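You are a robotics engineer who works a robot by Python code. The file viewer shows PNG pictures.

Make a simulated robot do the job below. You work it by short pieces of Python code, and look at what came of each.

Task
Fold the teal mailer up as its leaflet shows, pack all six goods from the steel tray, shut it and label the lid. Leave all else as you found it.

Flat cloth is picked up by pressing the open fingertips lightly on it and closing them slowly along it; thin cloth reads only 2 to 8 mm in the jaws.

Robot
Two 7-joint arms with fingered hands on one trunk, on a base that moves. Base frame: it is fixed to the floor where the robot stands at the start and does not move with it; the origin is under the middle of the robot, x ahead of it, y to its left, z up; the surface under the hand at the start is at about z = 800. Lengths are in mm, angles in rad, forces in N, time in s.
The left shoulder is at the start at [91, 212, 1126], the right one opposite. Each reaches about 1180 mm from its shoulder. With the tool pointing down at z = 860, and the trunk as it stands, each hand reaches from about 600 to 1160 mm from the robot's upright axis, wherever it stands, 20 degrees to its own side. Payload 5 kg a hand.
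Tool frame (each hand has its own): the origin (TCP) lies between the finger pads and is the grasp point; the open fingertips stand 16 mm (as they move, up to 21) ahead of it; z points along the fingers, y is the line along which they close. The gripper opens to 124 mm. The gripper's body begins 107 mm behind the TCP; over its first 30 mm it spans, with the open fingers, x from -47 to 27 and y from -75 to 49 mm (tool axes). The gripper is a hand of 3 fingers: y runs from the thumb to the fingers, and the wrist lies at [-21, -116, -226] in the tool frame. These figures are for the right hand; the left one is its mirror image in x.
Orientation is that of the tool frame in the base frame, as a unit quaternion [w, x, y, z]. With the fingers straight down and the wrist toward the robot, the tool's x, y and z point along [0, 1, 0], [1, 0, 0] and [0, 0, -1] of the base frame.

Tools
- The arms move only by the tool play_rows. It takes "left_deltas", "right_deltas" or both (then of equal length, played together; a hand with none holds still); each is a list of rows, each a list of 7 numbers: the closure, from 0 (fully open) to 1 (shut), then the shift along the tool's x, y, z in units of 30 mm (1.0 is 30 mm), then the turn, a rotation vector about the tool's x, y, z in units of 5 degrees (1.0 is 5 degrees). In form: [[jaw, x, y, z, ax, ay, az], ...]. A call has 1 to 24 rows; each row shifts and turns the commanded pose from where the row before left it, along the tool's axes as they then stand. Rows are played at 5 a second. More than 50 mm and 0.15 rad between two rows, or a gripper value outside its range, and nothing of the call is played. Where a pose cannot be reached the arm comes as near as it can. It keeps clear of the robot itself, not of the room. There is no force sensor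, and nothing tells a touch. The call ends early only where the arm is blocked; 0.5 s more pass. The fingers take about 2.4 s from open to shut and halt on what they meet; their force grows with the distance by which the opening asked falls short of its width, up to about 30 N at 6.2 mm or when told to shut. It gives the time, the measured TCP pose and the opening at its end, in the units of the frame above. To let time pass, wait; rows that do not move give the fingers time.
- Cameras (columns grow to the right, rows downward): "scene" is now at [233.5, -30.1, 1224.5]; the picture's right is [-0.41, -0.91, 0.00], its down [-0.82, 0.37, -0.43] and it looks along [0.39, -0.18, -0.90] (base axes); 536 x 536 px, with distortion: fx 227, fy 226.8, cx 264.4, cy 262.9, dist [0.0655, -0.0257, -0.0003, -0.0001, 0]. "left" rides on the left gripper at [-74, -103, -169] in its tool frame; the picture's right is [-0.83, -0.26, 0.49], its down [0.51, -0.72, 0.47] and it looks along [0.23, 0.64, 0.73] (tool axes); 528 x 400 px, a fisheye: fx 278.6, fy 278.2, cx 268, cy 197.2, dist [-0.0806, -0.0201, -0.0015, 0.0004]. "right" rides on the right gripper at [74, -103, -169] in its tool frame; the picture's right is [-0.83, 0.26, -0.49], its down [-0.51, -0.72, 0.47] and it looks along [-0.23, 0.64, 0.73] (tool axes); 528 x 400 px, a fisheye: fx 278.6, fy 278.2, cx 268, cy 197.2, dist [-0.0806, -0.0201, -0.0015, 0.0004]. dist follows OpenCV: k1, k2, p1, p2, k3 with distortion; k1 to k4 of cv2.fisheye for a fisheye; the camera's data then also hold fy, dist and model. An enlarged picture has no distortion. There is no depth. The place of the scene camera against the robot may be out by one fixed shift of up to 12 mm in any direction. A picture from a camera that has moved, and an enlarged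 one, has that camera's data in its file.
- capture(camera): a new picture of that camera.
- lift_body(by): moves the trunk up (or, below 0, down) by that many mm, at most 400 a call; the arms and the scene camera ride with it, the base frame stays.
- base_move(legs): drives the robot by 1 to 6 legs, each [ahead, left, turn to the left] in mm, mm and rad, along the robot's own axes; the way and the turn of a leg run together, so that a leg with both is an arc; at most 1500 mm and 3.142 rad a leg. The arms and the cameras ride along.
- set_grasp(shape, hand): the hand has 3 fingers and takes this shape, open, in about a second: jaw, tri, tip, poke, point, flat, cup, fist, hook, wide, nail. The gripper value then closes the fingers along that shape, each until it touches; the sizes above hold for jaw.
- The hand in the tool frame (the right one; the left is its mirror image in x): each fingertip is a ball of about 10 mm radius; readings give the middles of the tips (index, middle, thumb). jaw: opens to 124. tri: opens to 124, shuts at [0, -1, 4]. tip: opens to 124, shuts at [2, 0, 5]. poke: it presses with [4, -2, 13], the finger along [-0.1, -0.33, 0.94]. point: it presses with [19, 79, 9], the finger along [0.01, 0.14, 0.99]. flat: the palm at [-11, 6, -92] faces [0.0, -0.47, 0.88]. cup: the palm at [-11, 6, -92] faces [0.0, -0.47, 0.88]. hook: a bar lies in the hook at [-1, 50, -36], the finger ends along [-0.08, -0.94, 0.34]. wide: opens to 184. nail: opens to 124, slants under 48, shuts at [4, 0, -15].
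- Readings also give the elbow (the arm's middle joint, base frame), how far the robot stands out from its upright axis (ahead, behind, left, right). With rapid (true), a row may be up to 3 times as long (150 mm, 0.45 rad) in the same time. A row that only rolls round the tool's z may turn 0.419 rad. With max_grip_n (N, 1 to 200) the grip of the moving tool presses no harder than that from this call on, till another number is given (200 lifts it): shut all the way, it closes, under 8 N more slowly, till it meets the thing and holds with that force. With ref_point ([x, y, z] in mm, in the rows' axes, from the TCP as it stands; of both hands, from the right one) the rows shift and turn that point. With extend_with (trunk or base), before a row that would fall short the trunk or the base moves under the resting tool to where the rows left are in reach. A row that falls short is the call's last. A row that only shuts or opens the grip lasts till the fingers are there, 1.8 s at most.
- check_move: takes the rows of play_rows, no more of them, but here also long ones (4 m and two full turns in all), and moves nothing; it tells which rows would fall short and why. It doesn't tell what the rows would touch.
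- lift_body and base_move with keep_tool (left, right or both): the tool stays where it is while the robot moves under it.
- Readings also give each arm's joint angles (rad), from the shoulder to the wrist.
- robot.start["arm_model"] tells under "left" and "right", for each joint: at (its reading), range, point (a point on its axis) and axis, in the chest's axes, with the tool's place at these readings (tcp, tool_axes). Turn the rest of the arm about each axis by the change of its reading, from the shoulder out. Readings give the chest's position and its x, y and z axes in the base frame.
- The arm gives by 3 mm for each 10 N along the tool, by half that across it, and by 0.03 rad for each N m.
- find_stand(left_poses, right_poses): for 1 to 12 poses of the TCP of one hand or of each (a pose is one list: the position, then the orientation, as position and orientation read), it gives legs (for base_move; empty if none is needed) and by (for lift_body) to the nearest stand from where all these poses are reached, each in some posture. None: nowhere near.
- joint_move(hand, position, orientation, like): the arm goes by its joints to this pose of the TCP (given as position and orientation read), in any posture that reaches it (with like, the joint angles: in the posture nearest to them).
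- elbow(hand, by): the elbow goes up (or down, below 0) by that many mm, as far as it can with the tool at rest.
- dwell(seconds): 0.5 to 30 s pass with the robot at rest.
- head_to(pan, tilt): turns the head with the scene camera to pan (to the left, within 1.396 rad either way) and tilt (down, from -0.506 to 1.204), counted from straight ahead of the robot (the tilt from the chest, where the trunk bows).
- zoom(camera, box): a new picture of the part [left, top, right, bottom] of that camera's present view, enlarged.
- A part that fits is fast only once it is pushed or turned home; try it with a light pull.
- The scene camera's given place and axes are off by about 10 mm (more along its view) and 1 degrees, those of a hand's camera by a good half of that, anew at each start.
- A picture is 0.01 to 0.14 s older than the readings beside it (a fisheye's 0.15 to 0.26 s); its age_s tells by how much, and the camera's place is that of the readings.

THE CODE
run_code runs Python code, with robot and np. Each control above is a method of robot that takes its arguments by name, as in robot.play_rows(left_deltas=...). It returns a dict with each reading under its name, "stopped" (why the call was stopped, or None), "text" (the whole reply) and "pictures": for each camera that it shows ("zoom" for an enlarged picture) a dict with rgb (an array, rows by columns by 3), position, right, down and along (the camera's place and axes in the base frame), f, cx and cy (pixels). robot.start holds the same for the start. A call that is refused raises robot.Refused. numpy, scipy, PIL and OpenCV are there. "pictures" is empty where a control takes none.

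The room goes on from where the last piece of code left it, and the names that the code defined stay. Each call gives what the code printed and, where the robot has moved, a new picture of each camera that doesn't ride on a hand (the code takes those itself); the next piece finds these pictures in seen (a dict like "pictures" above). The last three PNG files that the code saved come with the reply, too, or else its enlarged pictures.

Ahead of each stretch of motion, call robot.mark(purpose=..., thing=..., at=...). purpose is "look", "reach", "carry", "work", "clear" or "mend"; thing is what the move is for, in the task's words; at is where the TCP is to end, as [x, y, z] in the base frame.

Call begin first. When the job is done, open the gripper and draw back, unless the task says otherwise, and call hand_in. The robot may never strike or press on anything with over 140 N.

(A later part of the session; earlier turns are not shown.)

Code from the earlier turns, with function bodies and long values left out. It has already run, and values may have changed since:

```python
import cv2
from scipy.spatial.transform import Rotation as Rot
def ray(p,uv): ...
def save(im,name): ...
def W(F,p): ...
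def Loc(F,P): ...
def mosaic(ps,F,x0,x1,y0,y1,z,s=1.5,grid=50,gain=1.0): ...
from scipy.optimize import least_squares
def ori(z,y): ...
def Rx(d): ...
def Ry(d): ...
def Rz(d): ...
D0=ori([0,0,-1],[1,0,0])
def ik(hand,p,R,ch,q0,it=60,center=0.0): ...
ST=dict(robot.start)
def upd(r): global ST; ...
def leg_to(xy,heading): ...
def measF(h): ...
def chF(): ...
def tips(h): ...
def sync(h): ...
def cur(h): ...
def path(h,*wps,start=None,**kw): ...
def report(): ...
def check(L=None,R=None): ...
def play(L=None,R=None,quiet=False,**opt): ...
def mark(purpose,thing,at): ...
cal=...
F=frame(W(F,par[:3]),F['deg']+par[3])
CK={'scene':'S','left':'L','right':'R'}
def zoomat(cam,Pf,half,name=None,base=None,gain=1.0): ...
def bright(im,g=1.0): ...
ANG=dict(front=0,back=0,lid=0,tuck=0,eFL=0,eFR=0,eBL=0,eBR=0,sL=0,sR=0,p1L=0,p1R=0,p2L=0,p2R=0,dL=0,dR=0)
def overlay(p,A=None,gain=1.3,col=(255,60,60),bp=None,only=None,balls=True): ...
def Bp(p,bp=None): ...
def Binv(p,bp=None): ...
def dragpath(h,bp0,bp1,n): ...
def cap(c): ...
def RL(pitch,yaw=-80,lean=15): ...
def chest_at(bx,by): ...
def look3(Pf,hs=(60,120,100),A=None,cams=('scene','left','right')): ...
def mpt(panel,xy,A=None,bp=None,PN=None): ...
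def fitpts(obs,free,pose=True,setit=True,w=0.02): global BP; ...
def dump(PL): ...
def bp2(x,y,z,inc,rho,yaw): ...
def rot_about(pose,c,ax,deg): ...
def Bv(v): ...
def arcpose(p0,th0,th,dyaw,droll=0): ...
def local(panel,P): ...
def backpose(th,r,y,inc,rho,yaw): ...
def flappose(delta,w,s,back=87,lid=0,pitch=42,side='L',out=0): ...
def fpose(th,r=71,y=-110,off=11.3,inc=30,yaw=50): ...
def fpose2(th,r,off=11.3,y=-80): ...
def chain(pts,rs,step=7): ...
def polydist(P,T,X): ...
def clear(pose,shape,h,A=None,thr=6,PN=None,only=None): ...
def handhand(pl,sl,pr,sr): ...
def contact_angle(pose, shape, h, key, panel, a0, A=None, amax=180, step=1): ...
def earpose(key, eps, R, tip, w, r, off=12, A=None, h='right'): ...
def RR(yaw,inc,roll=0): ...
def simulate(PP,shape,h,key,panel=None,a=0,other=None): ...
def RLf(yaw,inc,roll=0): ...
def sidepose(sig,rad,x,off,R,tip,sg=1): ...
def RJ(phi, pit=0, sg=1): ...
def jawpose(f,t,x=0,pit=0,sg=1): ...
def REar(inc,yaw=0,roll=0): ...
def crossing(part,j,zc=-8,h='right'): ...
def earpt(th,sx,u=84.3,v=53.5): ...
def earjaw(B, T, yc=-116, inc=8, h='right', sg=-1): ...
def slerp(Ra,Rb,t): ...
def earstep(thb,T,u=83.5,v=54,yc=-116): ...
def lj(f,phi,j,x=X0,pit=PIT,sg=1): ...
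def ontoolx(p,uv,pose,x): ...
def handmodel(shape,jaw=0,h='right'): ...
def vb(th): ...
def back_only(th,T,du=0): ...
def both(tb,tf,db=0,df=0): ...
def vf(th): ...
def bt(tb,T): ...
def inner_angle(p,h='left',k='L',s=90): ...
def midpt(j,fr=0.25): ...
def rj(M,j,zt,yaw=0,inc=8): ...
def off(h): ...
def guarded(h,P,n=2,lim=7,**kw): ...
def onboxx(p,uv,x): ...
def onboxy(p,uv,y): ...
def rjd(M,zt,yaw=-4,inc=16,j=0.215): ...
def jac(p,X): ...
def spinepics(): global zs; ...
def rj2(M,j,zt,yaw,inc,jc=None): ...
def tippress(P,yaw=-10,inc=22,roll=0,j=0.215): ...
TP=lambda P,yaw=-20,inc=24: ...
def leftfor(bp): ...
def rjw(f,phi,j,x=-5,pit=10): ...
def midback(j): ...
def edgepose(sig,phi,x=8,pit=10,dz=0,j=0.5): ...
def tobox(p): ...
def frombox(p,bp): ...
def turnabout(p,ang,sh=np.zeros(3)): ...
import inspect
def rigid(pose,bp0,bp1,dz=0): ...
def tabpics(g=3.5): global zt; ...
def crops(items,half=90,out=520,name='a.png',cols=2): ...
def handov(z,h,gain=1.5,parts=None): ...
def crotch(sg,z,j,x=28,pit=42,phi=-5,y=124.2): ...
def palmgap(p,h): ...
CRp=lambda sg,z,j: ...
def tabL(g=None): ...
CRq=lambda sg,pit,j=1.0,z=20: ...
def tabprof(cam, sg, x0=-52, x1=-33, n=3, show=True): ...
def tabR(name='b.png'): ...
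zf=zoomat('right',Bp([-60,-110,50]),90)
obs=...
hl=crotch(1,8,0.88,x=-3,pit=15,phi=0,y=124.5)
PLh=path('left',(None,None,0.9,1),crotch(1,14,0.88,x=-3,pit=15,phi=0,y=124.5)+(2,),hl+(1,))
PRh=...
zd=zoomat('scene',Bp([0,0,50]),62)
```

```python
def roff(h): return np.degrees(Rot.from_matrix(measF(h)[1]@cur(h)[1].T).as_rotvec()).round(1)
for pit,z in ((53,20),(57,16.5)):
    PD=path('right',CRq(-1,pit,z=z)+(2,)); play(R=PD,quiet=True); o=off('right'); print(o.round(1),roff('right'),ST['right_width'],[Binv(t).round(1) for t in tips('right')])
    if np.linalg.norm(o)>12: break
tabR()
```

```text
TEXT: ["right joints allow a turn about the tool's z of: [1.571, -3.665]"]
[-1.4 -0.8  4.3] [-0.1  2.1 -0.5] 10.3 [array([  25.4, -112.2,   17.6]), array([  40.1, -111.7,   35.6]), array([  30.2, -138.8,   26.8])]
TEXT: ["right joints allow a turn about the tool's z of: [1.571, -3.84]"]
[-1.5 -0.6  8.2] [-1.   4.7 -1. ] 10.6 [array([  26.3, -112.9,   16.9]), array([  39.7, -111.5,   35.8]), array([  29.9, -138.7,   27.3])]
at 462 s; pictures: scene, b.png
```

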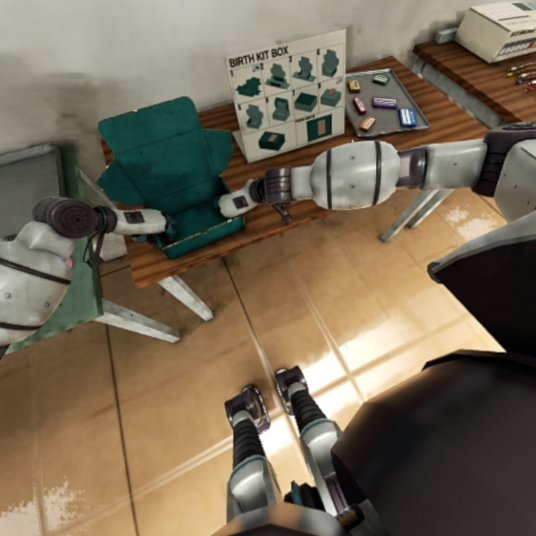

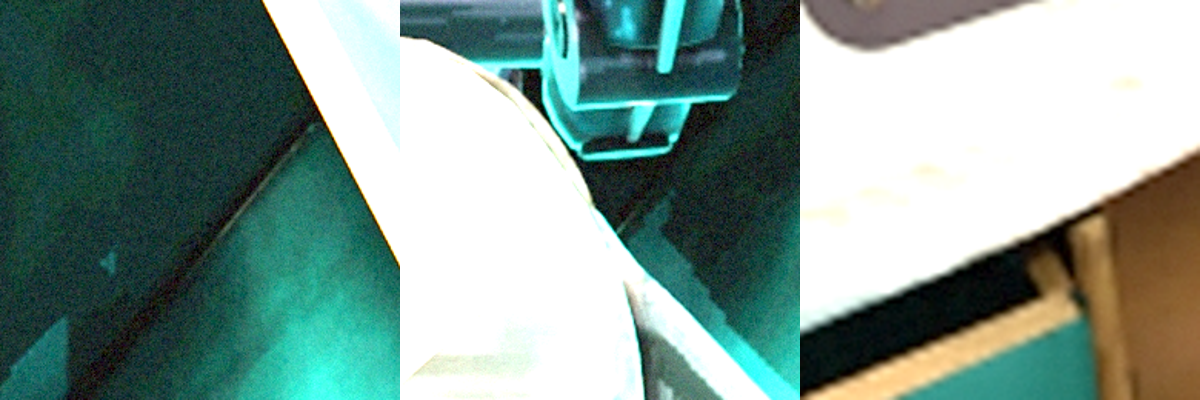

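```python
PD=path('right',CRq(-1,59,1.0,z=13.5)+(1,),(None,None,0.88,3)); play(R=PD,quiet=True); print(off('right').round(1),roff('right'),ST['right_width'],[Binv(t).round(1) for t in tips('right')])
tabR('a.png')
PD=path('right',CRq(-1,57,0.88,z=16.5)+(1,)); play(R=PD,quiet=True); print(off('right').round(1),roff('right'),ST['right_width'],[Binv(t).round(1) for t in tips('right')])
tabR('b.png')
```

```text
TEXT: ["right joints allow a turn about the tool's z of: [1.396, -3.84]"]
[-8.9 -1.6  9.1] [-4.1  6.  -2.3] 14.9 [array([  18.7, -113.2,   15.1]), array([  32.8, -109.9,   32.7]), array([  21.6, -143. ,   25.8])]
TEXT: ["right joints allow a turn about the tool's z of: [1.571, -3.84]"]
[-3.9 -1.   7.3] [-1.2  3.8 -1.5] 13.7 [array([  22.7, -114.6,   17.2]), array([  37.7, -109.9,   35. ]), array([  27.3, -142.7,   26. ])]
at 464 s; pictures: scene, a.png, b.png
```

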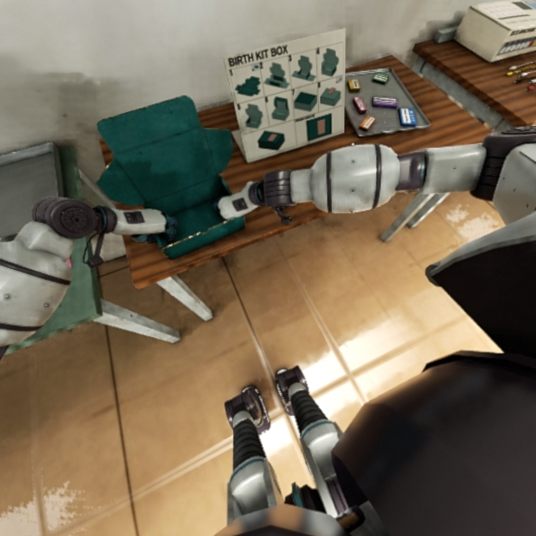

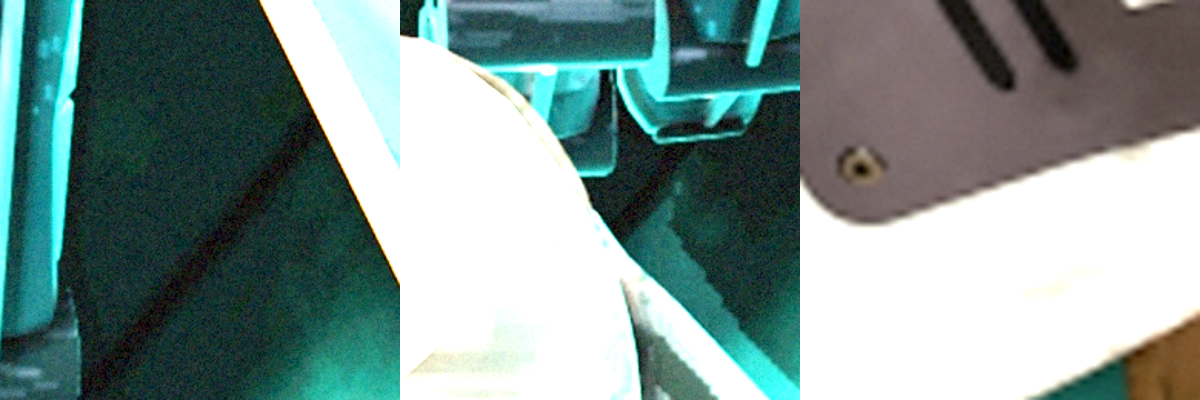

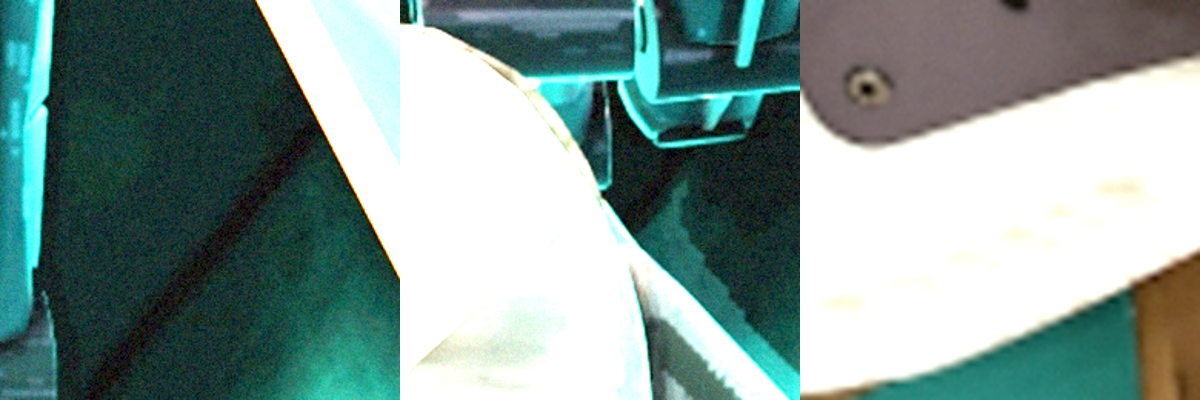

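```python
PD=path('right',CRq(-1,53.5,0.86,z=21)+(1,),CRq(-1,50,0.83,z=26)+(1,),CRq(-1,45,0.80,z=33)+(1,))
mark('work','teal mailer: check that the right tabs hold',PD[-1][0])
play(R=PD); print([Binv(t).round(1) for t in tips('right')])
tabR('a.png')
zd=zoomat('scene',Bp([0,0,50]),62); save(overlay(zd,gain=2,only=['base','front','back','sL','sR']),'b.png')
```

```text
TEXT: ["right joints allow a turn about the tool's z of: [1.745, -3.665]"]
t 466.1
left at [-69.88 158.22  19.25] off [-0.75 -3.68  6.42] rot off [-0.97  0.02 -0.11] w 16.9 q [ 0.81  0.74 -0.79  1.84  1.19 -1.04 -0.91] elb [-451.  560.  218.]
   tips [[-75.2, 139.9, 13.1], [-51.9, 141.9, 19.2], [-70.3, 176.7, 15.8]]
right at [-21.19 -85.96  36.65] off [-1.02 -1.21  0.13] rot off [ 0.26 -0.02 -0.03] w 24.8 q [ 1.36  0.95 -1.63  1.92  0.63 -0.38 -0.51] elb [-389. -536.  379.]
   tips [[-24.3, -65.8, 26.0], [-8.1, -63.0, 42.6], [-16.8, -108.6, 37.6]]
[array([  26.5, -105.6,   26. ]), array([  42.9, -103.7,   42.6]), array([  31.4, -148.7,   37.6])]
at 466 s; pictures: scene, a.png, b.png
```

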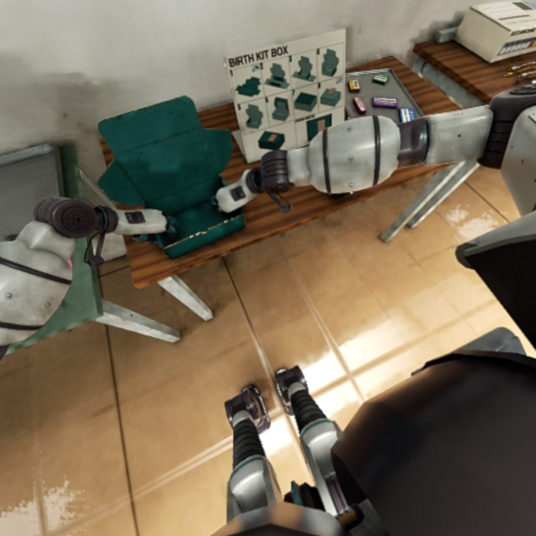

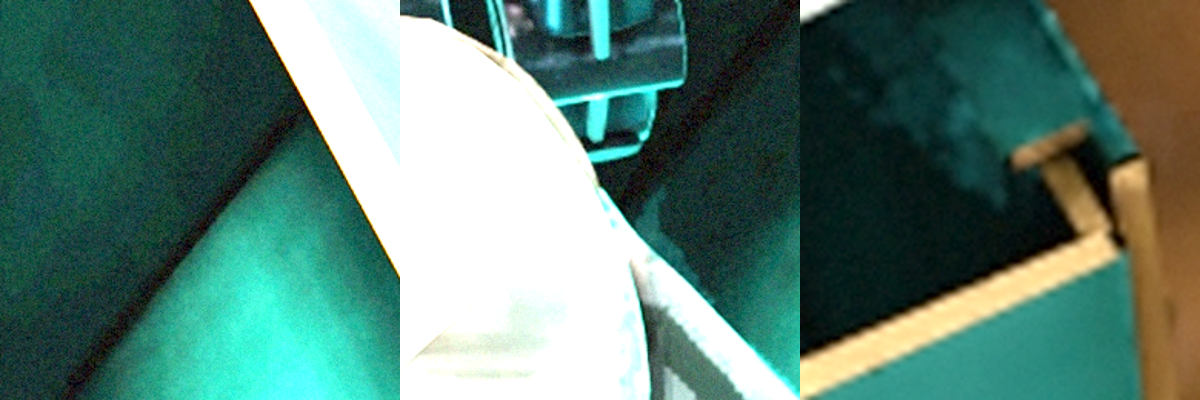

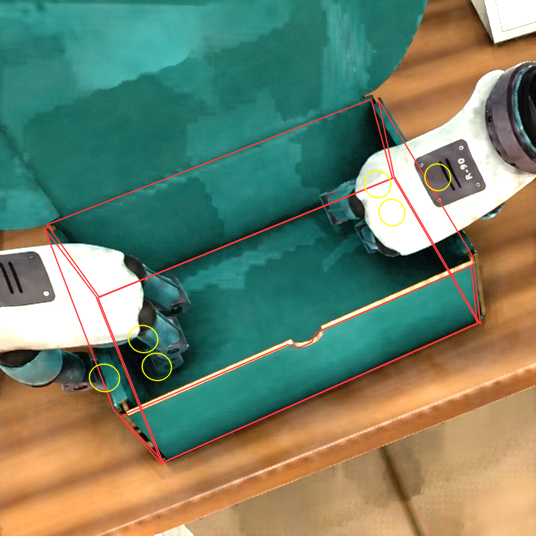

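```python
ANG.update(p1R=90,p2R=90,sR=90,sL=90,p1L=90,p2L=90)
zt1=zoomat('scene',[210,-850,10],45); save(bright(zt1['rgb'],1.2),'a.png')
save(mosaic([zt1],F,-20,450,-1060,-640,22,s=1.6,gain=1.2),'b.png')
print({k:v for k,v in ST.items() if k not in('text','pictures') and 'joint' not in k})
print(cal, CK)
```

```text
{'stopped': None, 'clock': 466.1, 'left_position': [545.1, 112.6, 821.2], 'left_orientation': [0.023, 0.985, -0.111, 0.128], 'left_width': 16.9, 'left_shape': 'jaw', 'left_fingertips': [[-7.8, 17.9, 4.6], [16.3, 17.4, 4.7], [-0.2, -18.5, 3.2]], 'left_elbow': [293.2, 606.0, 1020.1], 'right_position': [522.9, -135.4, 838.6], 'right_orientation': [0.376, 0.088, 0.919, -0.081], 'right_width': 24.8, 'right_shape': 'jaw', 'right_fingertips': [[7.7, 21.1, 5.0], [-15.7, 21.6, 4.8], [-1.5, -22.9, 2.8]], 'right_elbow': [43.4, -463.4, 1181.0], 'trunk travel left (down, up)': [-515.0, 49.0], 'robot x, y, heading': [-86.1, 182.4, -0.285], 'stands out': [705.0, 260.0, 613.0, 663.0], 'chest position': [-68.0, 174.5, 1336.6], 'chest axes': [[0.917, -0.2717, -0.292], [0.2842, 0.9588, 0.0003], [0.2799, -0.0833, 0.9564]], 'head pan, tilt': [-0.426, 1.127]}
{'S': array([ 0.22,  4.92,  1.81, -0.01, -0.01,  0.  ]), 'L': array([-1.93, -2.15, -6.49,  0.  ,  0.  ,  0.  ]), 'R': array([-3.73,  1.63, -4.34, -0.  ,  0.  ,  0.  ])} {'scene': 'S', 'left': 'L', 'right': 'R'}
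at 466 s; pictures: a.png, b.png
```

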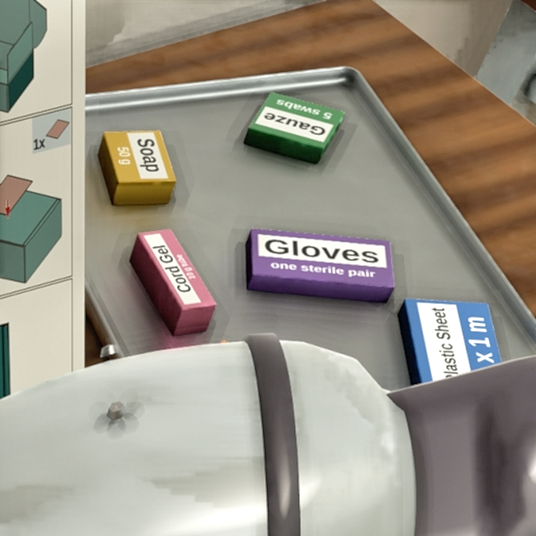

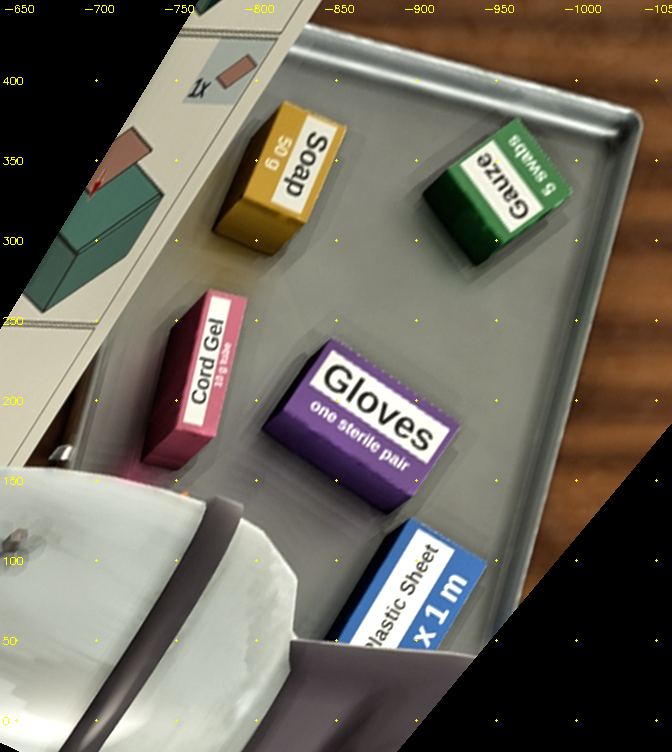

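```python
BP=np.array([-56.5,35.5,3.5]); ANG.update(front=86,back=86)
def DY(deg,tilt=0,pit=0):
    # tool down; deg = direction (in F) from thumb to fingers
    a=np.radians(deg); R=ori([0,0,-1],[np.cos(a),np.sin(a),0])
    return R@Rx(tilt)@Ry(pit)
print(DY(0).round(2),D0.round(2))
pr=cur('right'); pl=cur('left')
PR=path('right',(pr[0]+[-8,0,45],RJ(-3,35,-1),0.76,2),(pr[0]+[-25,-5,95],RJ(0,22,-1),0.7,2),([-150,-250,175],DY(15),0.4))
PL=path('left',(pl[0]+[0,0,35],None,0.8,1),(pl[0]+[0,0,110],None,0.7,2),([-100,300,170],None,0.6))
check(PL,PR)
for i,p in enumerate(PR): print(i,p[0].round(),clear(p,'jaw','right',thr=8),clear(PL[min(i,len(PL)-1)],'jaw','left',thr=5))
def chAt(x,y,dz=0,dyaw=0):
    c,C=chF(); b=Loc(F,np.array(list(ST['robot x, y, heading'][:2])+[0])); d=c-np.array([b[0],b[1],0]); Q=Rz(dyaw)
    return Q@d+[x,y,dz],Q@C
q=np.array(ST['right_joint angles']); ch=chF()
for p in PR: q,e,m,J=ik('right',p[0],p[1],ch,q)
print(q.round(2),e,m); qT=q.copy()
G0={'sheet':((72,-900),57),'gloves':((190,-875),-32),'gel':((220,-772),79),'soap':((345,-828),73),'gauze':((335,-958),-45),'gauze2':((335,-958),45),'clamps':((108,-735),20)}
for bx,by in ((-585,-500),(-560,-480),(-600,-450)):
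    ch=chAt(bx,by); print(bx,by)
    for k,(c,a) in list(G0.items())+[('boxL',((-57,90),93)),('boxR',((-57,-15),93))]:
        q=qT.copy()
        for it in range(3): q,e,m,J=ik('right',np.array([c[0],c[1],15.]),DY(a),ch,q,center=0.1)
        print('  ',k,q.round(2),round(e,1),round(m,2),J[3].round())
```

```text
[[ 0.  1.  0.]
 [ 1.  0.  0.]
 [ 0.  0. -1.]] [[-0.  1.  0.]
 [ 1.  0.  0.]
 [ 0.  0. -1.]]
every row is in reach
left fingertips at the last pose, as now bent (base frame): [[546.0, 240.0, 966.0], [569.0, 236.0, 971.0], [561.0, 275.0, 969.0]]
right fingertips at the last pose, as now bent (base frame): [[374.0, -250.0, 973.0], [374.0, -274.0, 972.0], [330.0, -258.0, 975.0]]
0 [-24. -85.  59.] {'th-sR': 6.8} {'idx-inL': 2.5, 'mid-inL': 2.7}
1 [-28. -85.  82.] {'th-sR': 7.8} {}
2 [-37. -87. 107.] {} {}
3 [-45. -90. 132.] {} {}
4 [ -55. -104.  135.] {} {}
5 [ -64. -119.  139.] {} {}
6 [ -74. -133.  143.] {} {}
7 [ -83. -148.  147.] {} {}
8 [ -93. -163.  151.] {} {}
9 [-102. -177.  155.] {} {}
10 [-112. -192.  159.] {} {}
11 [-121. -206.  163.] {} {}
12 [-131. -221.  167.] {} {}
13 [-140. -235.  171.] {} {}
14 [-150. -250.  175.] {} {}
[ 1.73  1.38 -1.76  2.3   0.82 -0.89  0.92] 4.588622932665003e-05 0.2091630893876424
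-585 -500
   sheet [ 1.03  1.13 -1.06  1.56  1.74 -0.82 -0.87] 0.0 0.96 [ -379. -1134.   368.]
   gloves [ 1.22  0.9  -1.26  1.58  0.53 -1.2   1.41] 0.0 0.81 [ -281. -1067.   343.]
   gel [ 1.23  0.64 -0.98  1.03  1.67 -1.21 -1.26] 0.0 0.8 [-211. -975.  307.]
   soap [ 1.51  0.29 -1.01  0.13  1.76 -1.28 -1.66] 31.1 0.09 [-102. -823.  384.]
   gauze [ 1.37  0.63 -1.24  0.93  0.61 -1.09  1.27] 0.0 0.9 [-185. -971.  346.]
   gauze2 [ 1.51  0.38 -0.7   0.03  1.5  -1.09 -1.44] 11.0 0.0 [-112. -871.  398.]
   clamps [ 1.17  0.96 -1.28  1.8   0.74 -0.82  0.66] 0.0 0.71 [ -310. -1088.   343.]
   boxL [ 1.32 -0.4  -1.5   0.64  1.33 -0.84 -0.54] 210.3 0.0 [-180. -495.  311.]
   boxR [ 1.28 -0.28 -1.45  1.05  1.18 -0.91 -0.4 ] 0.0 0.12 [-170. -548.  283.]
-560 -480
   sheet [ 0.99  1.19 -1.05  1.59  1.78 -0.79 -0.91] 0.0 0.92 [ -376. -1127.   382.]
   gloves [ 1.2   0.96 -1.26  1.64  0.52 -1.18  1.42] 0.0 0.82 [ -279. -1067.   350.]
   gel [ 1.2   0.71 -0.98  1.12  1.69 -1.2  -1.24] 0.0 0.81 [-209. -983.  307.]
   soap [ 1.43  0.39 -0.82  0.33  1.57 -1.31 -1.58] 17.8 0.3 [-102. -851.  358.]
   gauze [ 1.35  0.71 -1.24  1.03  0.61 -1.1   1.3 ] 0.0 0.9 [-183. -981.  347.]
   gauze2 [ 1.36  0.55 -0.76  0.42  1.54 -1.1  -1.24] 0.0 0.38 [-141. -923.  346.]
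   clamps [ 1.14  1.03 -1.28  1.86  0.73 -0.8   0.67] 0.0 0.66 [ -308. -1086.   353.]
   boxL [ 1.29 -0.4  -1.5   0.8   1.23 -0.86 -0.43] 111.7 0.0 [-161. -475.  300.]
   boxR [ 1.25 -0.22 -1.46  1.19  1.11 -0.94 -0.31] 0.0 0.18 [-143. -557.  267.]
-600 -450
   sheet [ 0.99  1.11 -0.95  1.44  1.79 -0.9  -1.  ] 0.0 1.07 [ -395. -1080.   358.]
   gloves [ 1.23  0.92 -1.25  1.5   0.57 -1.12  1.33] 0.0 0.89 [ -302. -1026.   350.]
   gel [ 1.26  0.62 -0.93  0.89  1.68 -1.27 -1.38] 0.0 0.73 [-217. -920.  314.]
   soap [ 1.51  0.34 -1.08  0.14  1.84 -1.28 -1.7 ] 59.4 0.11 [-123. -796.  385.]
   gauze [ 1.39  0.61 -1.23  0.77  0.66 -1.    1.16] 0.0 0.74 [-190. -912.  352.]
   gauze2 [ 1.51  0.42 -0.97  0.03  1.78 -1.12 -1.47] 50.6 0.0 [-134. -833.  392.]
   clamps [ 1.18  1.01 -1.28  1.74  0.84 -0.75  0.54] 0.0 0.78 [ -336. -1051.   356.]
   boxL [ 1.32 -0.4  -1.47  0.77  1.29 -0.87 -0.52] 59.4 0.0 [-196. -445.  309.]
   boxR [ 1.28 -0.17 -1.44  1.17  1.18 -0.93 -0.39] 0.0 0.23 [-172. -548.  274.]
at 466 s; pictures: scene
```

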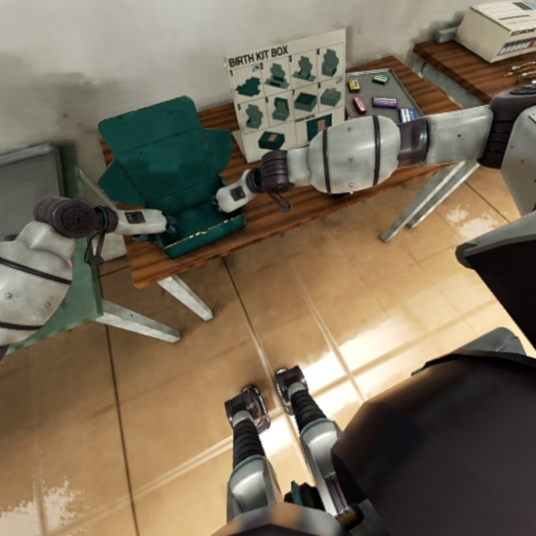

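```python
def evalstand(bx,by,hd,dz=0,targets=None,verbose=False):
    ch=chAt(bx,by,dz,hd); worst=9; out=[]
    for k,(c,a,z) in targets:
        q=np.array([1.2,0.7,-1.2,1.3,1.2,-1.0,0.])
        for it in range(2): q,e,m,J=ik('right',np.array([c[0],c[1],z]),DY(a),ch,q,it=40,center=0.1)
        sc=m if e<1 else -e/100; worst=min(worst,sc); out.append((k,round(sc,2)))
        if verbose: print('  ',k,q.round(2),round(e,1),round(m,2),J[3].round())
    return worst,out
TG=[(k,(c,a,15.)) for k,(c,a) in G0.items() if k!='gauze']+[('boxL',((-57,95),93,15.)),('boxLh',((-57,95),93,130.)),('boxR',((-57,-15),93,15.))]
for bx in (-540,-510):
  for by in (-520,-460,-400):
    for hd in (0,12,24):
        w,o=evalstand(bx,by,hd,0,TG); print(bx,by,hd,round(w,2),[v for k,v in o])
print(robot.start['text'][:1500])
```

```text
-540 -520 0 -2.34 [np.float64(0.81), np.float64(0.71), np.float64(0.85), np.float64(0.5), np.float64(0.72), np.float64(0.59), np.float64(-2.34), np.float64(-1.81), np.float64(0.1)]
-540 -520 12 0.04 [np.float64(0.73), np.float64(0.69), np.float64(0.96), np.float64(0.8), np.float64(0.93), np.float64(0.49), np.float64(0.04), np.float64(0.09), np.float64(0.32)]
-540 -520 24 0.3 [np.float64(0.55), np.float64(0.6), np.float64(0.92), np.float64(0.89), np.float64(0.93), np.float64(0.41), np.float64(0.3), np.float64(0.34), np.float64(0.55)]
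-540 -460 0 -0.4 [np.float64(0.9), np.float64(0.8), np.float64(0.81), np.float64(0.19), np.float64(0.51), np.float64(0.62), np.float64(-0.4), np.float64(0.0), np.float64(0.24)]
-540 -460 12 0.2 [np.float64(0.72), np.float64(0.73), np.float64(0.91), np.float64(0.68), np.float64(0.77), np.float64(0.52), np.float64(0.2), np.float64(0.23), np.float64(0.45)]
-540 -460 24 0.44 [np.float64(0.44), np.float64(0.65), np.float64(0.81), np.float64(0.82), np.float64(0.91), np.float64(0.45), np.float64(0.44), np.float64(0.47), np.float64(0.67)]
-540 -400 0 -0.25 [np.float64(0.99), np.float64(0.89), np.float64(0.76), np.float64(-0.25), np.float64(-0.14), np.float64(0.66), np.float64(0.12), np.float64(0.14), np.float64(0.37)]
-540 -400 12 0.34 [np.float64(0.52), np.float64(0.78), np.float64(0.86), np.float64(0.48), np.float64(0.53), np.float64(0.57), np.float64(0.34), np.float64(0.37), np.float64(0.57)]
-540 -400 24 0.38 [np.float64(0.38), np.float64(0.71), np.float64(0.71), np.float64(0.72), np.float64(0.71), np.float64(0.51), np.float64(0.57), np.float64(0.59), np.float64(0.79)]
-510 -520 0 -2.06 [np.float64(0.74), np.float64(0.69), np.float64(0.89), np.float64(0.74), np.float64(0.89), np.float64(0.52), np.float64(-2.06), np.float64(-1.63), np.float64(0.11)]
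-510 -520 12 0.05 [np.float64(0.66), np.float64(0.61), np.float64(1.01), np.float64(0.85), np.float64(1.06), np.float64(0.43), np.float64(0.05), np.float64(0.09), np.float64(0.32)]
-510 -520 24 0.3 [np.float64(0.6), np.float64(0.53), np.float64(0.88), np.float64(0.96), np.float64(0.84), np.float64(0.35), np.float64(0.3), np.float64(0.33), np.float64(0.54)]
-510 -460 0 -0.15 [np.float64(0.83), np.float64(0.75), np.float64(0.84), np.float64(0.61), np.float64(0.73), np.float64(0.55), np.float64(-0.15), np.float64(0.01), np.float64(0.25)]
-510 -460 12 0.21 [np.float64(0.66), np.float64(0.65), np.float64(0.96), np.float64(0.79), np.float64(0.92), np.float64(0.46), np.float64(0.21), np.float64(0.23), np.float64(0.45)]
-510 -460 24 0.39 [np.float64(0.51), np.float64(0.58), np.float64(0.74), np.float64(0.89), np.float64(0.8), np.float64(0.39), np.float64(0.44), np.float64(0.46), np.float64(0.66)]
-510 -400 0 0.14 [np.float64(0.93), np.float64(0.81), np.float64(0.79), np.float64(0.38), np.float64(0.48), np.float64(0.59), np.float64(0.14), np.float64(0.15), np.float64(0.38)]
-510 -400 12 0.35 [np.float64(0.45), np.float64(0.71), np.float64(0.91), np.float64(0.72), np.float64(0.74), np.float64(0.51), np.float64(0.35), np.float64(0.36), np.float64(0.58)]
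-510 -400 24 0.41 [np.float64(0.41), np.float64(0.64), np.float64(0.6), np.float64(0.81), np.float64(0.82), np.float64(0.45), np.float64(0.56), np.float64(0.59), np.float64(0.76)]
clock: 0.0
left_position: [705.8, 181.2, 918.8]
left_orientation: [0.0, 0.707, 0.707, 0.0]
left_width: 123.6
left_shape: jaw
left_fingertips: [[-9.4, 71.1, 3.9], [15.8, 71.2, 4.7], [-0.6, -72.5, 1.5]]
left_joint angles: [1.316, 0.553, -0.421, 2.161, 0.574, -1.929, 0.67]
left_elbow: [385.1, 452.0, 835.9]
right_position: [607.3, -335.3, 993.8]
right_orientation: [0.0, 0.707, 0.707, 0.0]
right_width: 123.4
right_shape: jaw
right_fingertips: [[9.4, 70.4, 4.2], [-15.4, 72.2, 5.2], [-0.7, -71.8, 2.2]]
right_joint angles: [1.325, 1.211, -0.349, 2.318, -2.009, 1.632, -2.33]
right_elbow: [236.8, -654.3, 1013.8]
trunk travel left (down, up): [-317.0, 247.0]
robot x, y, heading: [3.3, 1.4, -0.003]
stands out: [800.0, 291.0, 540.0, 749.0]
chest position: [74.8, -0.5, 1136.1]
chest axes: [[0.8272, 0.0, -0.5619], [0.0, 1.0, 0.0], [0.5619, 0.0, 0.8272]]
head pan, tilt: [-0.426, 1.127]
at 466 s; pictures: none, as the robot has not moved
```

```python
PR=path('right',(pr[0]+[-8,0,45],RJ(-3,35,-1),0.76,2),(pr[0]+[-25,-5,95],RJ(0,22,-1),0.7,2),([-130,-230,175],DY(35),0.45),wmax=0.14)
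PL=path('left',(pl[0]+[0,2,35],None,0.8,1),(pl[0]+[0,2,110],None,0.7,2),([-100,300,170],None,0.6))
t=check(PL,PR)
ch=chAt(-540,-430,0,20); q=np.array(ST['left_joint angles'])
for s in np.linspace(0,1,6):
    c=chAt(-695+155*s,47-477*s,0,20*s); q,e,m,J=ik('left',PL[-1][0],PL[-1][1],c,q); print(q.round(2),round(e,1),round(m,2),J[3].round())
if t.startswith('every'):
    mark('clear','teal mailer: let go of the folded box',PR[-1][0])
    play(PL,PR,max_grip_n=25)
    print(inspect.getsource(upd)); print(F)
```

```text
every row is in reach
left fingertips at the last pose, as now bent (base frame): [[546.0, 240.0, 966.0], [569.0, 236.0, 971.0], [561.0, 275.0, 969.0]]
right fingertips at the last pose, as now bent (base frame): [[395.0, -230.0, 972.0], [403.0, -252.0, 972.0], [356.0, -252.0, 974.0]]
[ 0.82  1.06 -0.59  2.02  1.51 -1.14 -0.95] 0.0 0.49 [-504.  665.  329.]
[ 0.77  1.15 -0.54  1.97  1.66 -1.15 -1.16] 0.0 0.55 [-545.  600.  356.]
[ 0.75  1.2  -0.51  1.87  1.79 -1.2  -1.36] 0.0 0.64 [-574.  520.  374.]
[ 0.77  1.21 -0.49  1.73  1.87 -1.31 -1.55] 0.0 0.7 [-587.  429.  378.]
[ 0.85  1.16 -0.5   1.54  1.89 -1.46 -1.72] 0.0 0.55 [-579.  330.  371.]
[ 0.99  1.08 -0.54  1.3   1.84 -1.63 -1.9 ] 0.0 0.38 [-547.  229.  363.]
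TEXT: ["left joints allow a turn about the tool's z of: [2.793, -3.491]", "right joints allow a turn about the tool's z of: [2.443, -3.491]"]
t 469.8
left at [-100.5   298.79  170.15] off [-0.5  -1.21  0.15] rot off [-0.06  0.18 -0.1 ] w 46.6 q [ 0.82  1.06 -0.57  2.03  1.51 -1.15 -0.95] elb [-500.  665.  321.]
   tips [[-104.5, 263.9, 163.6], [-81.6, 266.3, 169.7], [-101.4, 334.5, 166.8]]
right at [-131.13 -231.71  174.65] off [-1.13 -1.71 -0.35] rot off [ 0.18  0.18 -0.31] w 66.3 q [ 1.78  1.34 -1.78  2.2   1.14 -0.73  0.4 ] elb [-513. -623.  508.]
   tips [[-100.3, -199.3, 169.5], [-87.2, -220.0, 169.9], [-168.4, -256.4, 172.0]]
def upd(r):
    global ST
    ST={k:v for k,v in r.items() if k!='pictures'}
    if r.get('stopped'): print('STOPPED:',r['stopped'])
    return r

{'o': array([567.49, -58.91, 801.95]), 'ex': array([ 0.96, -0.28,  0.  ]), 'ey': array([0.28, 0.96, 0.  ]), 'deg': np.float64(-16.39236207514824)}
at 470 s; pictures: scene
```

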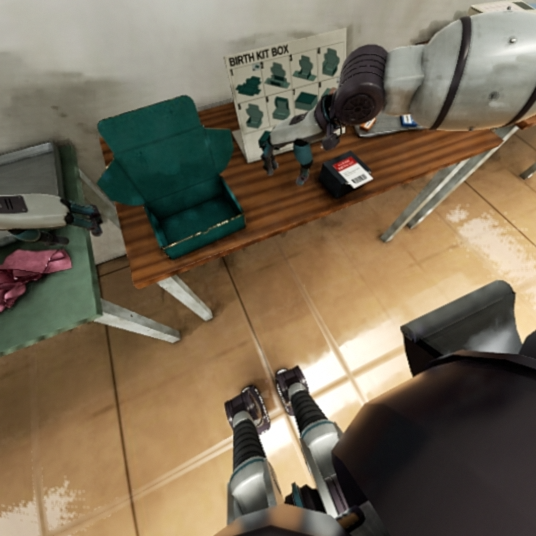

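```python
zbx=zoomat('scene',Bp([0,0,50]),62); save(overlay(zbx,gain=2.2,only=['base','front','back','sL','sR','lid','dL','dR'],balls=False),'a.png')
zlab1=zoomat('scene',[-90,-500,60],32); save(bright(zlab1['rgb'],1.2),'b.png')
zrr=cap('right'); save(bright(zrr['rgb'],1.2),'c.png')
```

```text
at 470 s; pictures: a.png, b.png, c.png
```

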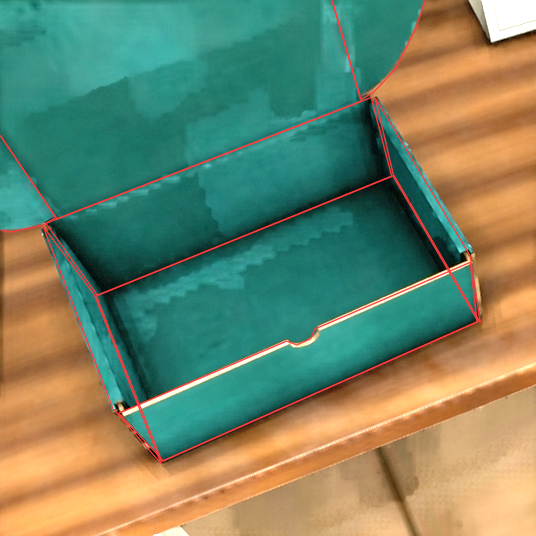

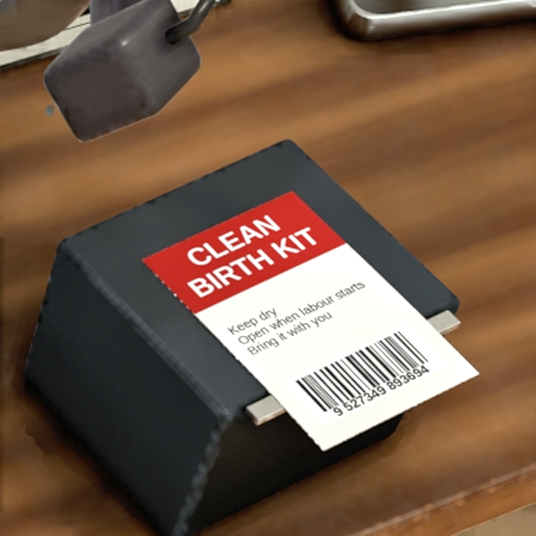

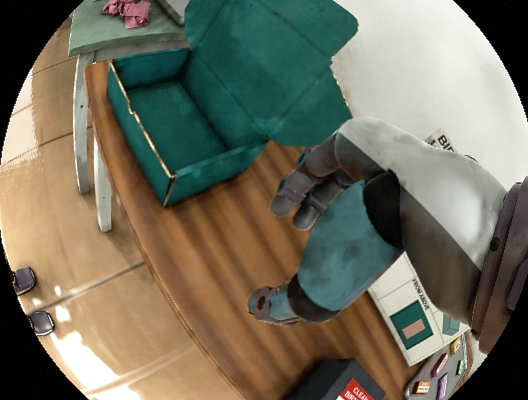

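```python
tgt=W(F,[-540,-430,0]); leg=leg_to(tgt,np.radians(F['deg']+20)); print(leg)
mark('reach','the six goods on the steel tray',[86,-497,175])
r=upd(robot.base_move(legs=[leg],keep_tool='left')); print(r['text'][:300])
sync('left'); sync('right'); report()
print(Loc(F,np.array(list(ST['robot x, y, heading'][:2])+[0])),np.degrees(ST['robot x, y, heading'][2])-F['deg'])
zt2=zoomat('scene',[210,-850,10],60); save(bright(zt2['rgb'],1.2),'a.png')
zrr=cap('right'); save(bright(zrr['rgb'],1.2),'c.png')
```

```text
[70.01766686558116, -499.3930462248305, 0.34796516000847894]
clock: 480.2
left_position: [556.6, 258.8, 971.4]
left_orientation: [0.016, 0.985, -0.112, 0.13]
left_width: 46.8
left_shape: jaw
left_fingertips: [[-7.6, 34.6, 4.8], [16.2, 33.6, 4.8], [0.3, -35.7, 3.5]]
left_joint angles: [0.976, 1.065, -0.494, 1.295, 1.824, -1.644, -1.892]
left_elbow: [107.6, 313
left at [-100.11  301.72  169.45] off [0. 0. 0.] rot off [0. 0. 0.] w 46.8 q [ 0.98  1.06 -0.49  1.29  1.82 -1.64 -1.89] elb [-546.  227.  356.]
   tips [[-104.1, 266.8, 162.9], [-81.3, 269.2, 169.1], [-101.0, 337.4, 166.1]]
right at [  84.08 -496.96  174.55] off [0. 0. 0.] rot off [0. 0. 0.] w 66.3 q [ 1.78  1.34 -1.78  2.2   1.13 -0.73  0.41] elb [-142. -994.  507.]
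   tips [[101.8, -455.9, 169.3], [122.4, -470.1, 169.3], [57.6, -533.0, 171.9]]
[-542.35 -425.86 -801.95] 19.887404625446262
at 480 s; pictures: scene, a.png, c.png
```

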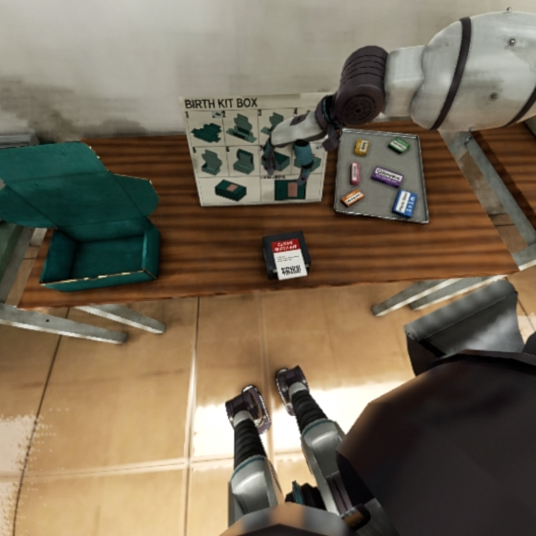

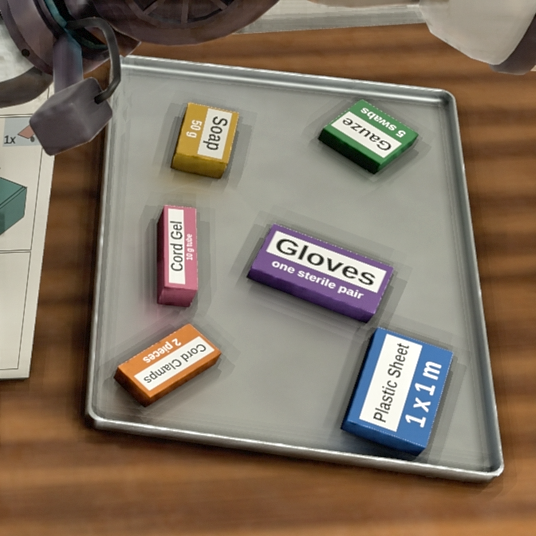

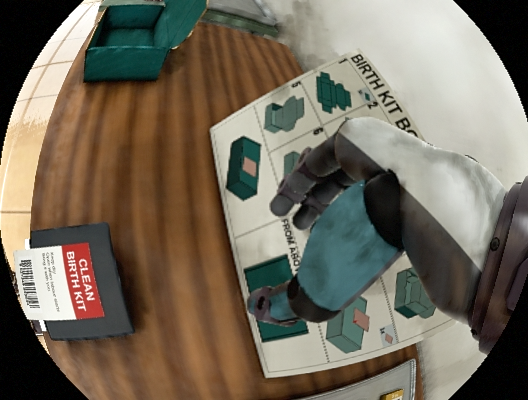

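```python
GI={'soap':(345,-828),'gauze':(335,-958),'gel':(220,-772),'gloves':(190,-875),'clamps':(108,-735),'sheet':(72,-900)}
ZI={k:zoomat('scene',[c[0],c[1],12],22) for k,c in GI.items()}
ks=list(GI)
def gridim(z,g=1.2):
    im=bright(z['rgb'],g).copy()
    for v in range(0,536,100):
        cv2.putText(im,str(v),(v+2,10),0,0.35,(255,255,0),1); cv2.putText(im,str(v),(2,v+10),0,0.35,(255,255,0),1); cv2.line(im,(v,0),(v,5),(255,255,0)); cv2.line(im,(0,v),(5,v),(255,255,0))
    return im
for n,(a,b) in zip('abc',((0,1),(2,3),(4,5))): save(np.hstack([gridim(ZI[ks[a]]),gridim(ZI[ks[b]])]),n+'.png')
zlab2=zoomat('scene',[-100,-500,65],32); zlab3=zoomat('right',[-100,-500,65],70)
```

```text
at 480 s; pictures: a.png, b.png, c.png
```

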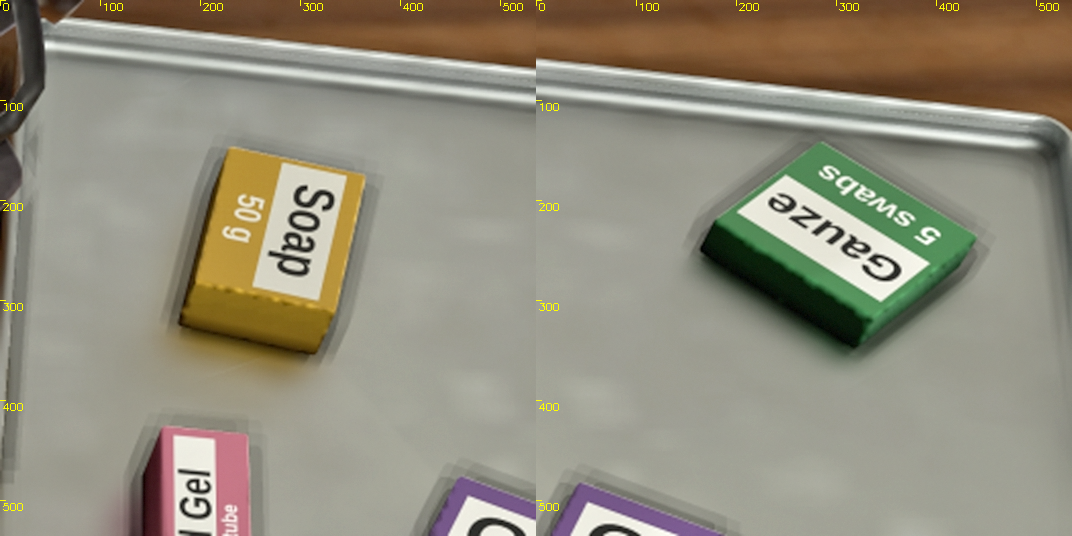

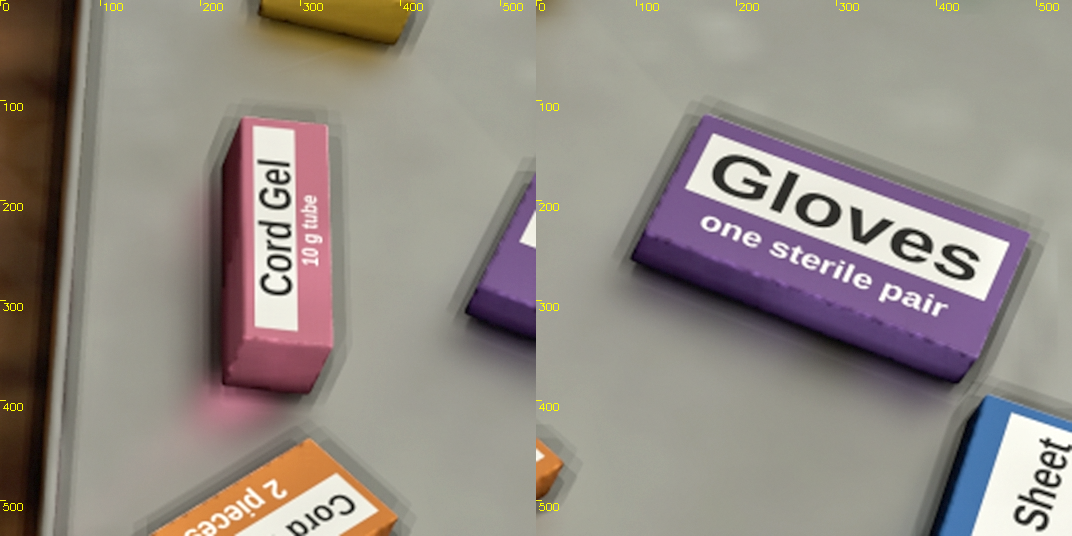

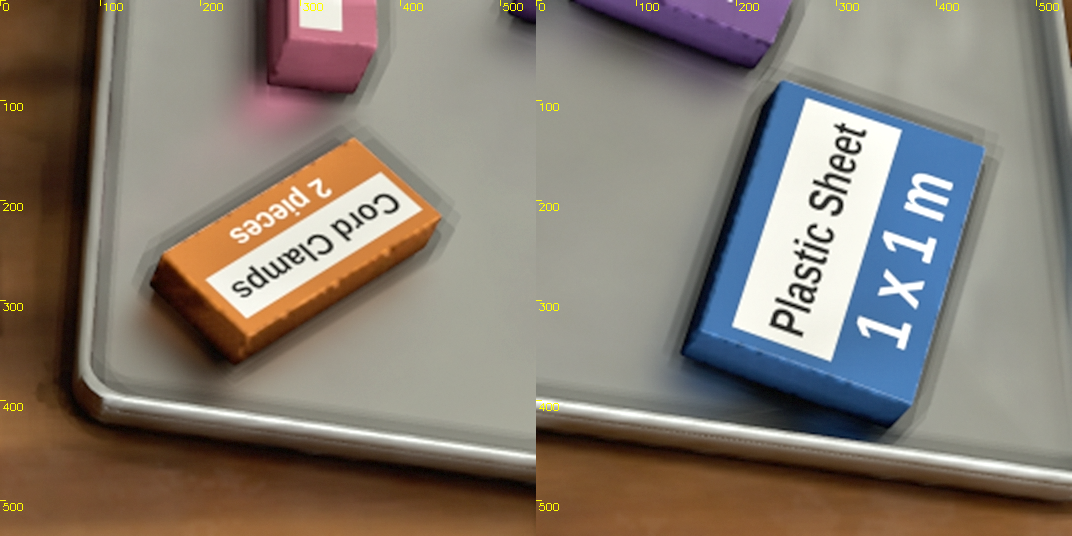

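```python
OB={'soap':([(228,147),(366,174),(336,311),(193,283)],{3:(179,324),2:(316,353)},[(104,131),(160,130),(175,178),(117,180)]),
'gauze':([(286,141),(441,240),(335,318),(180,215)],{3:(164,249),2:(321,347)},[(272,93),(346,111),(324,146),(252,125)]),
'gel':([(243,117),(328,124),(333,347),(241,338)],{3:(222,384),2:(309,393),0:(222,165)},[(139,233),(171,228),(216,303),(181,308)]),
'gloves':([(169,114),(493,233),(440,357),(110,233)],{3:(95,260),2:(421,382)},[(251,229),(390,240),(394,286),(253,276)]),
'clamps':([(353,138),(442,217),(248,338),(162,253)],{3:(150,285),2:(236,364),1:(426,243)},None),
'sheet':([(247,80),(448,146),(372,405),(159,331)],{3:(145,354),2:(356,426)},None)}
def cub(x,zb):
    cx,cy,a,A,B,h=x; u=np.array([np.cos(np.radians(a)),np.sin(np.radians(a)),0]); v=np.array([-u[1],u[0],0]); c=np.array([cx,cy,zb])
    b=[c+u*A/2+v*B/2,c+u*A/2-v*B/2,c-u*A/2-v*B/2,c-u*A/2+v*B/2]
    return [p+[0,0,h] for p in b],b
GD={}
for k,(top,bot,old) in OB.items():
    z=ZI[k]; res={}
    for mode in ('fix','free'):
        if mode=='free' and not old: continue
        def f(x):
            T,B=cub(x[:6],x[6] if mode=='free' else -1.5); r=[]
            for P,uv in list(zip(T,top))+[(B[i],uv) for i,uv in bot.items()]: r+=list(np.cross(W(F,P)-z['position'],ray(z,uv)))
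            if mode=='free':
                for P,uv in zip(T,old): r+=list(np.cross(W(F,P)-zt1['position'],ray(zt1,uv)))
            return np.array(r+[1e-3*x[6]])
        P=[Loc(F,z['position']+ray(z,uv)*((802+20-z['position'][2])/ray(z,uv)[2])) for uv in top]
        d=P[0]-P[3]; x0=list(np.mean(P,0)[:2])+[np.degrees(np.arctan2(d[1],d[0])),np.linalg.norm(d),np.linalg.norm(P[0]-P[1]),20,0]
        s=least_squares(f,x0); res[mode]=s.x; print(k,mode,s.x.round(1),np.abs(s.fun).max().round(1))
    GD[k]=res['fix'][:6]
```

```text
soap fix [ 362.3 -834.9  -22.9   65.3   43.7   15.4    0. ] 0.5
soap free [ 360.3 -833.9  -23.3   63.9   43.5   15.6   -0.2] 0.6
gauze fix [ 356.8 -978.9  -54.6   53.7   59.7   11.2    0. ] 0.6
gauze free [ 352.4 -975.8  -54.3   53.    58.7   10.6    2. ] 1.4
gel fix [ 230.6 -778.1  -13.3   89.5   25.6   18.5    0. ] 0.3
gel free [ 228.4 -777.   -13.5   88.7   25.4   18.1    0.6] 1.0
gloves fix [ 206.5 -890.7  -33.9   54.9   98.8   10.6    0. ] 0.2
gloves free [ 204.4 -889.5  -33.8   54.8   98.7    9.8    0.4] 1.1
clamps fix [ 122.9 -745.9  -59.6   74.7   35.4   11.9    0. ] 0.5
sheet fix [  86.1 -914.8  -30.9  100.1   57.2    9.3    0. ] 0.5
at 480 s; pictures: none, as the robot has not moved
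```

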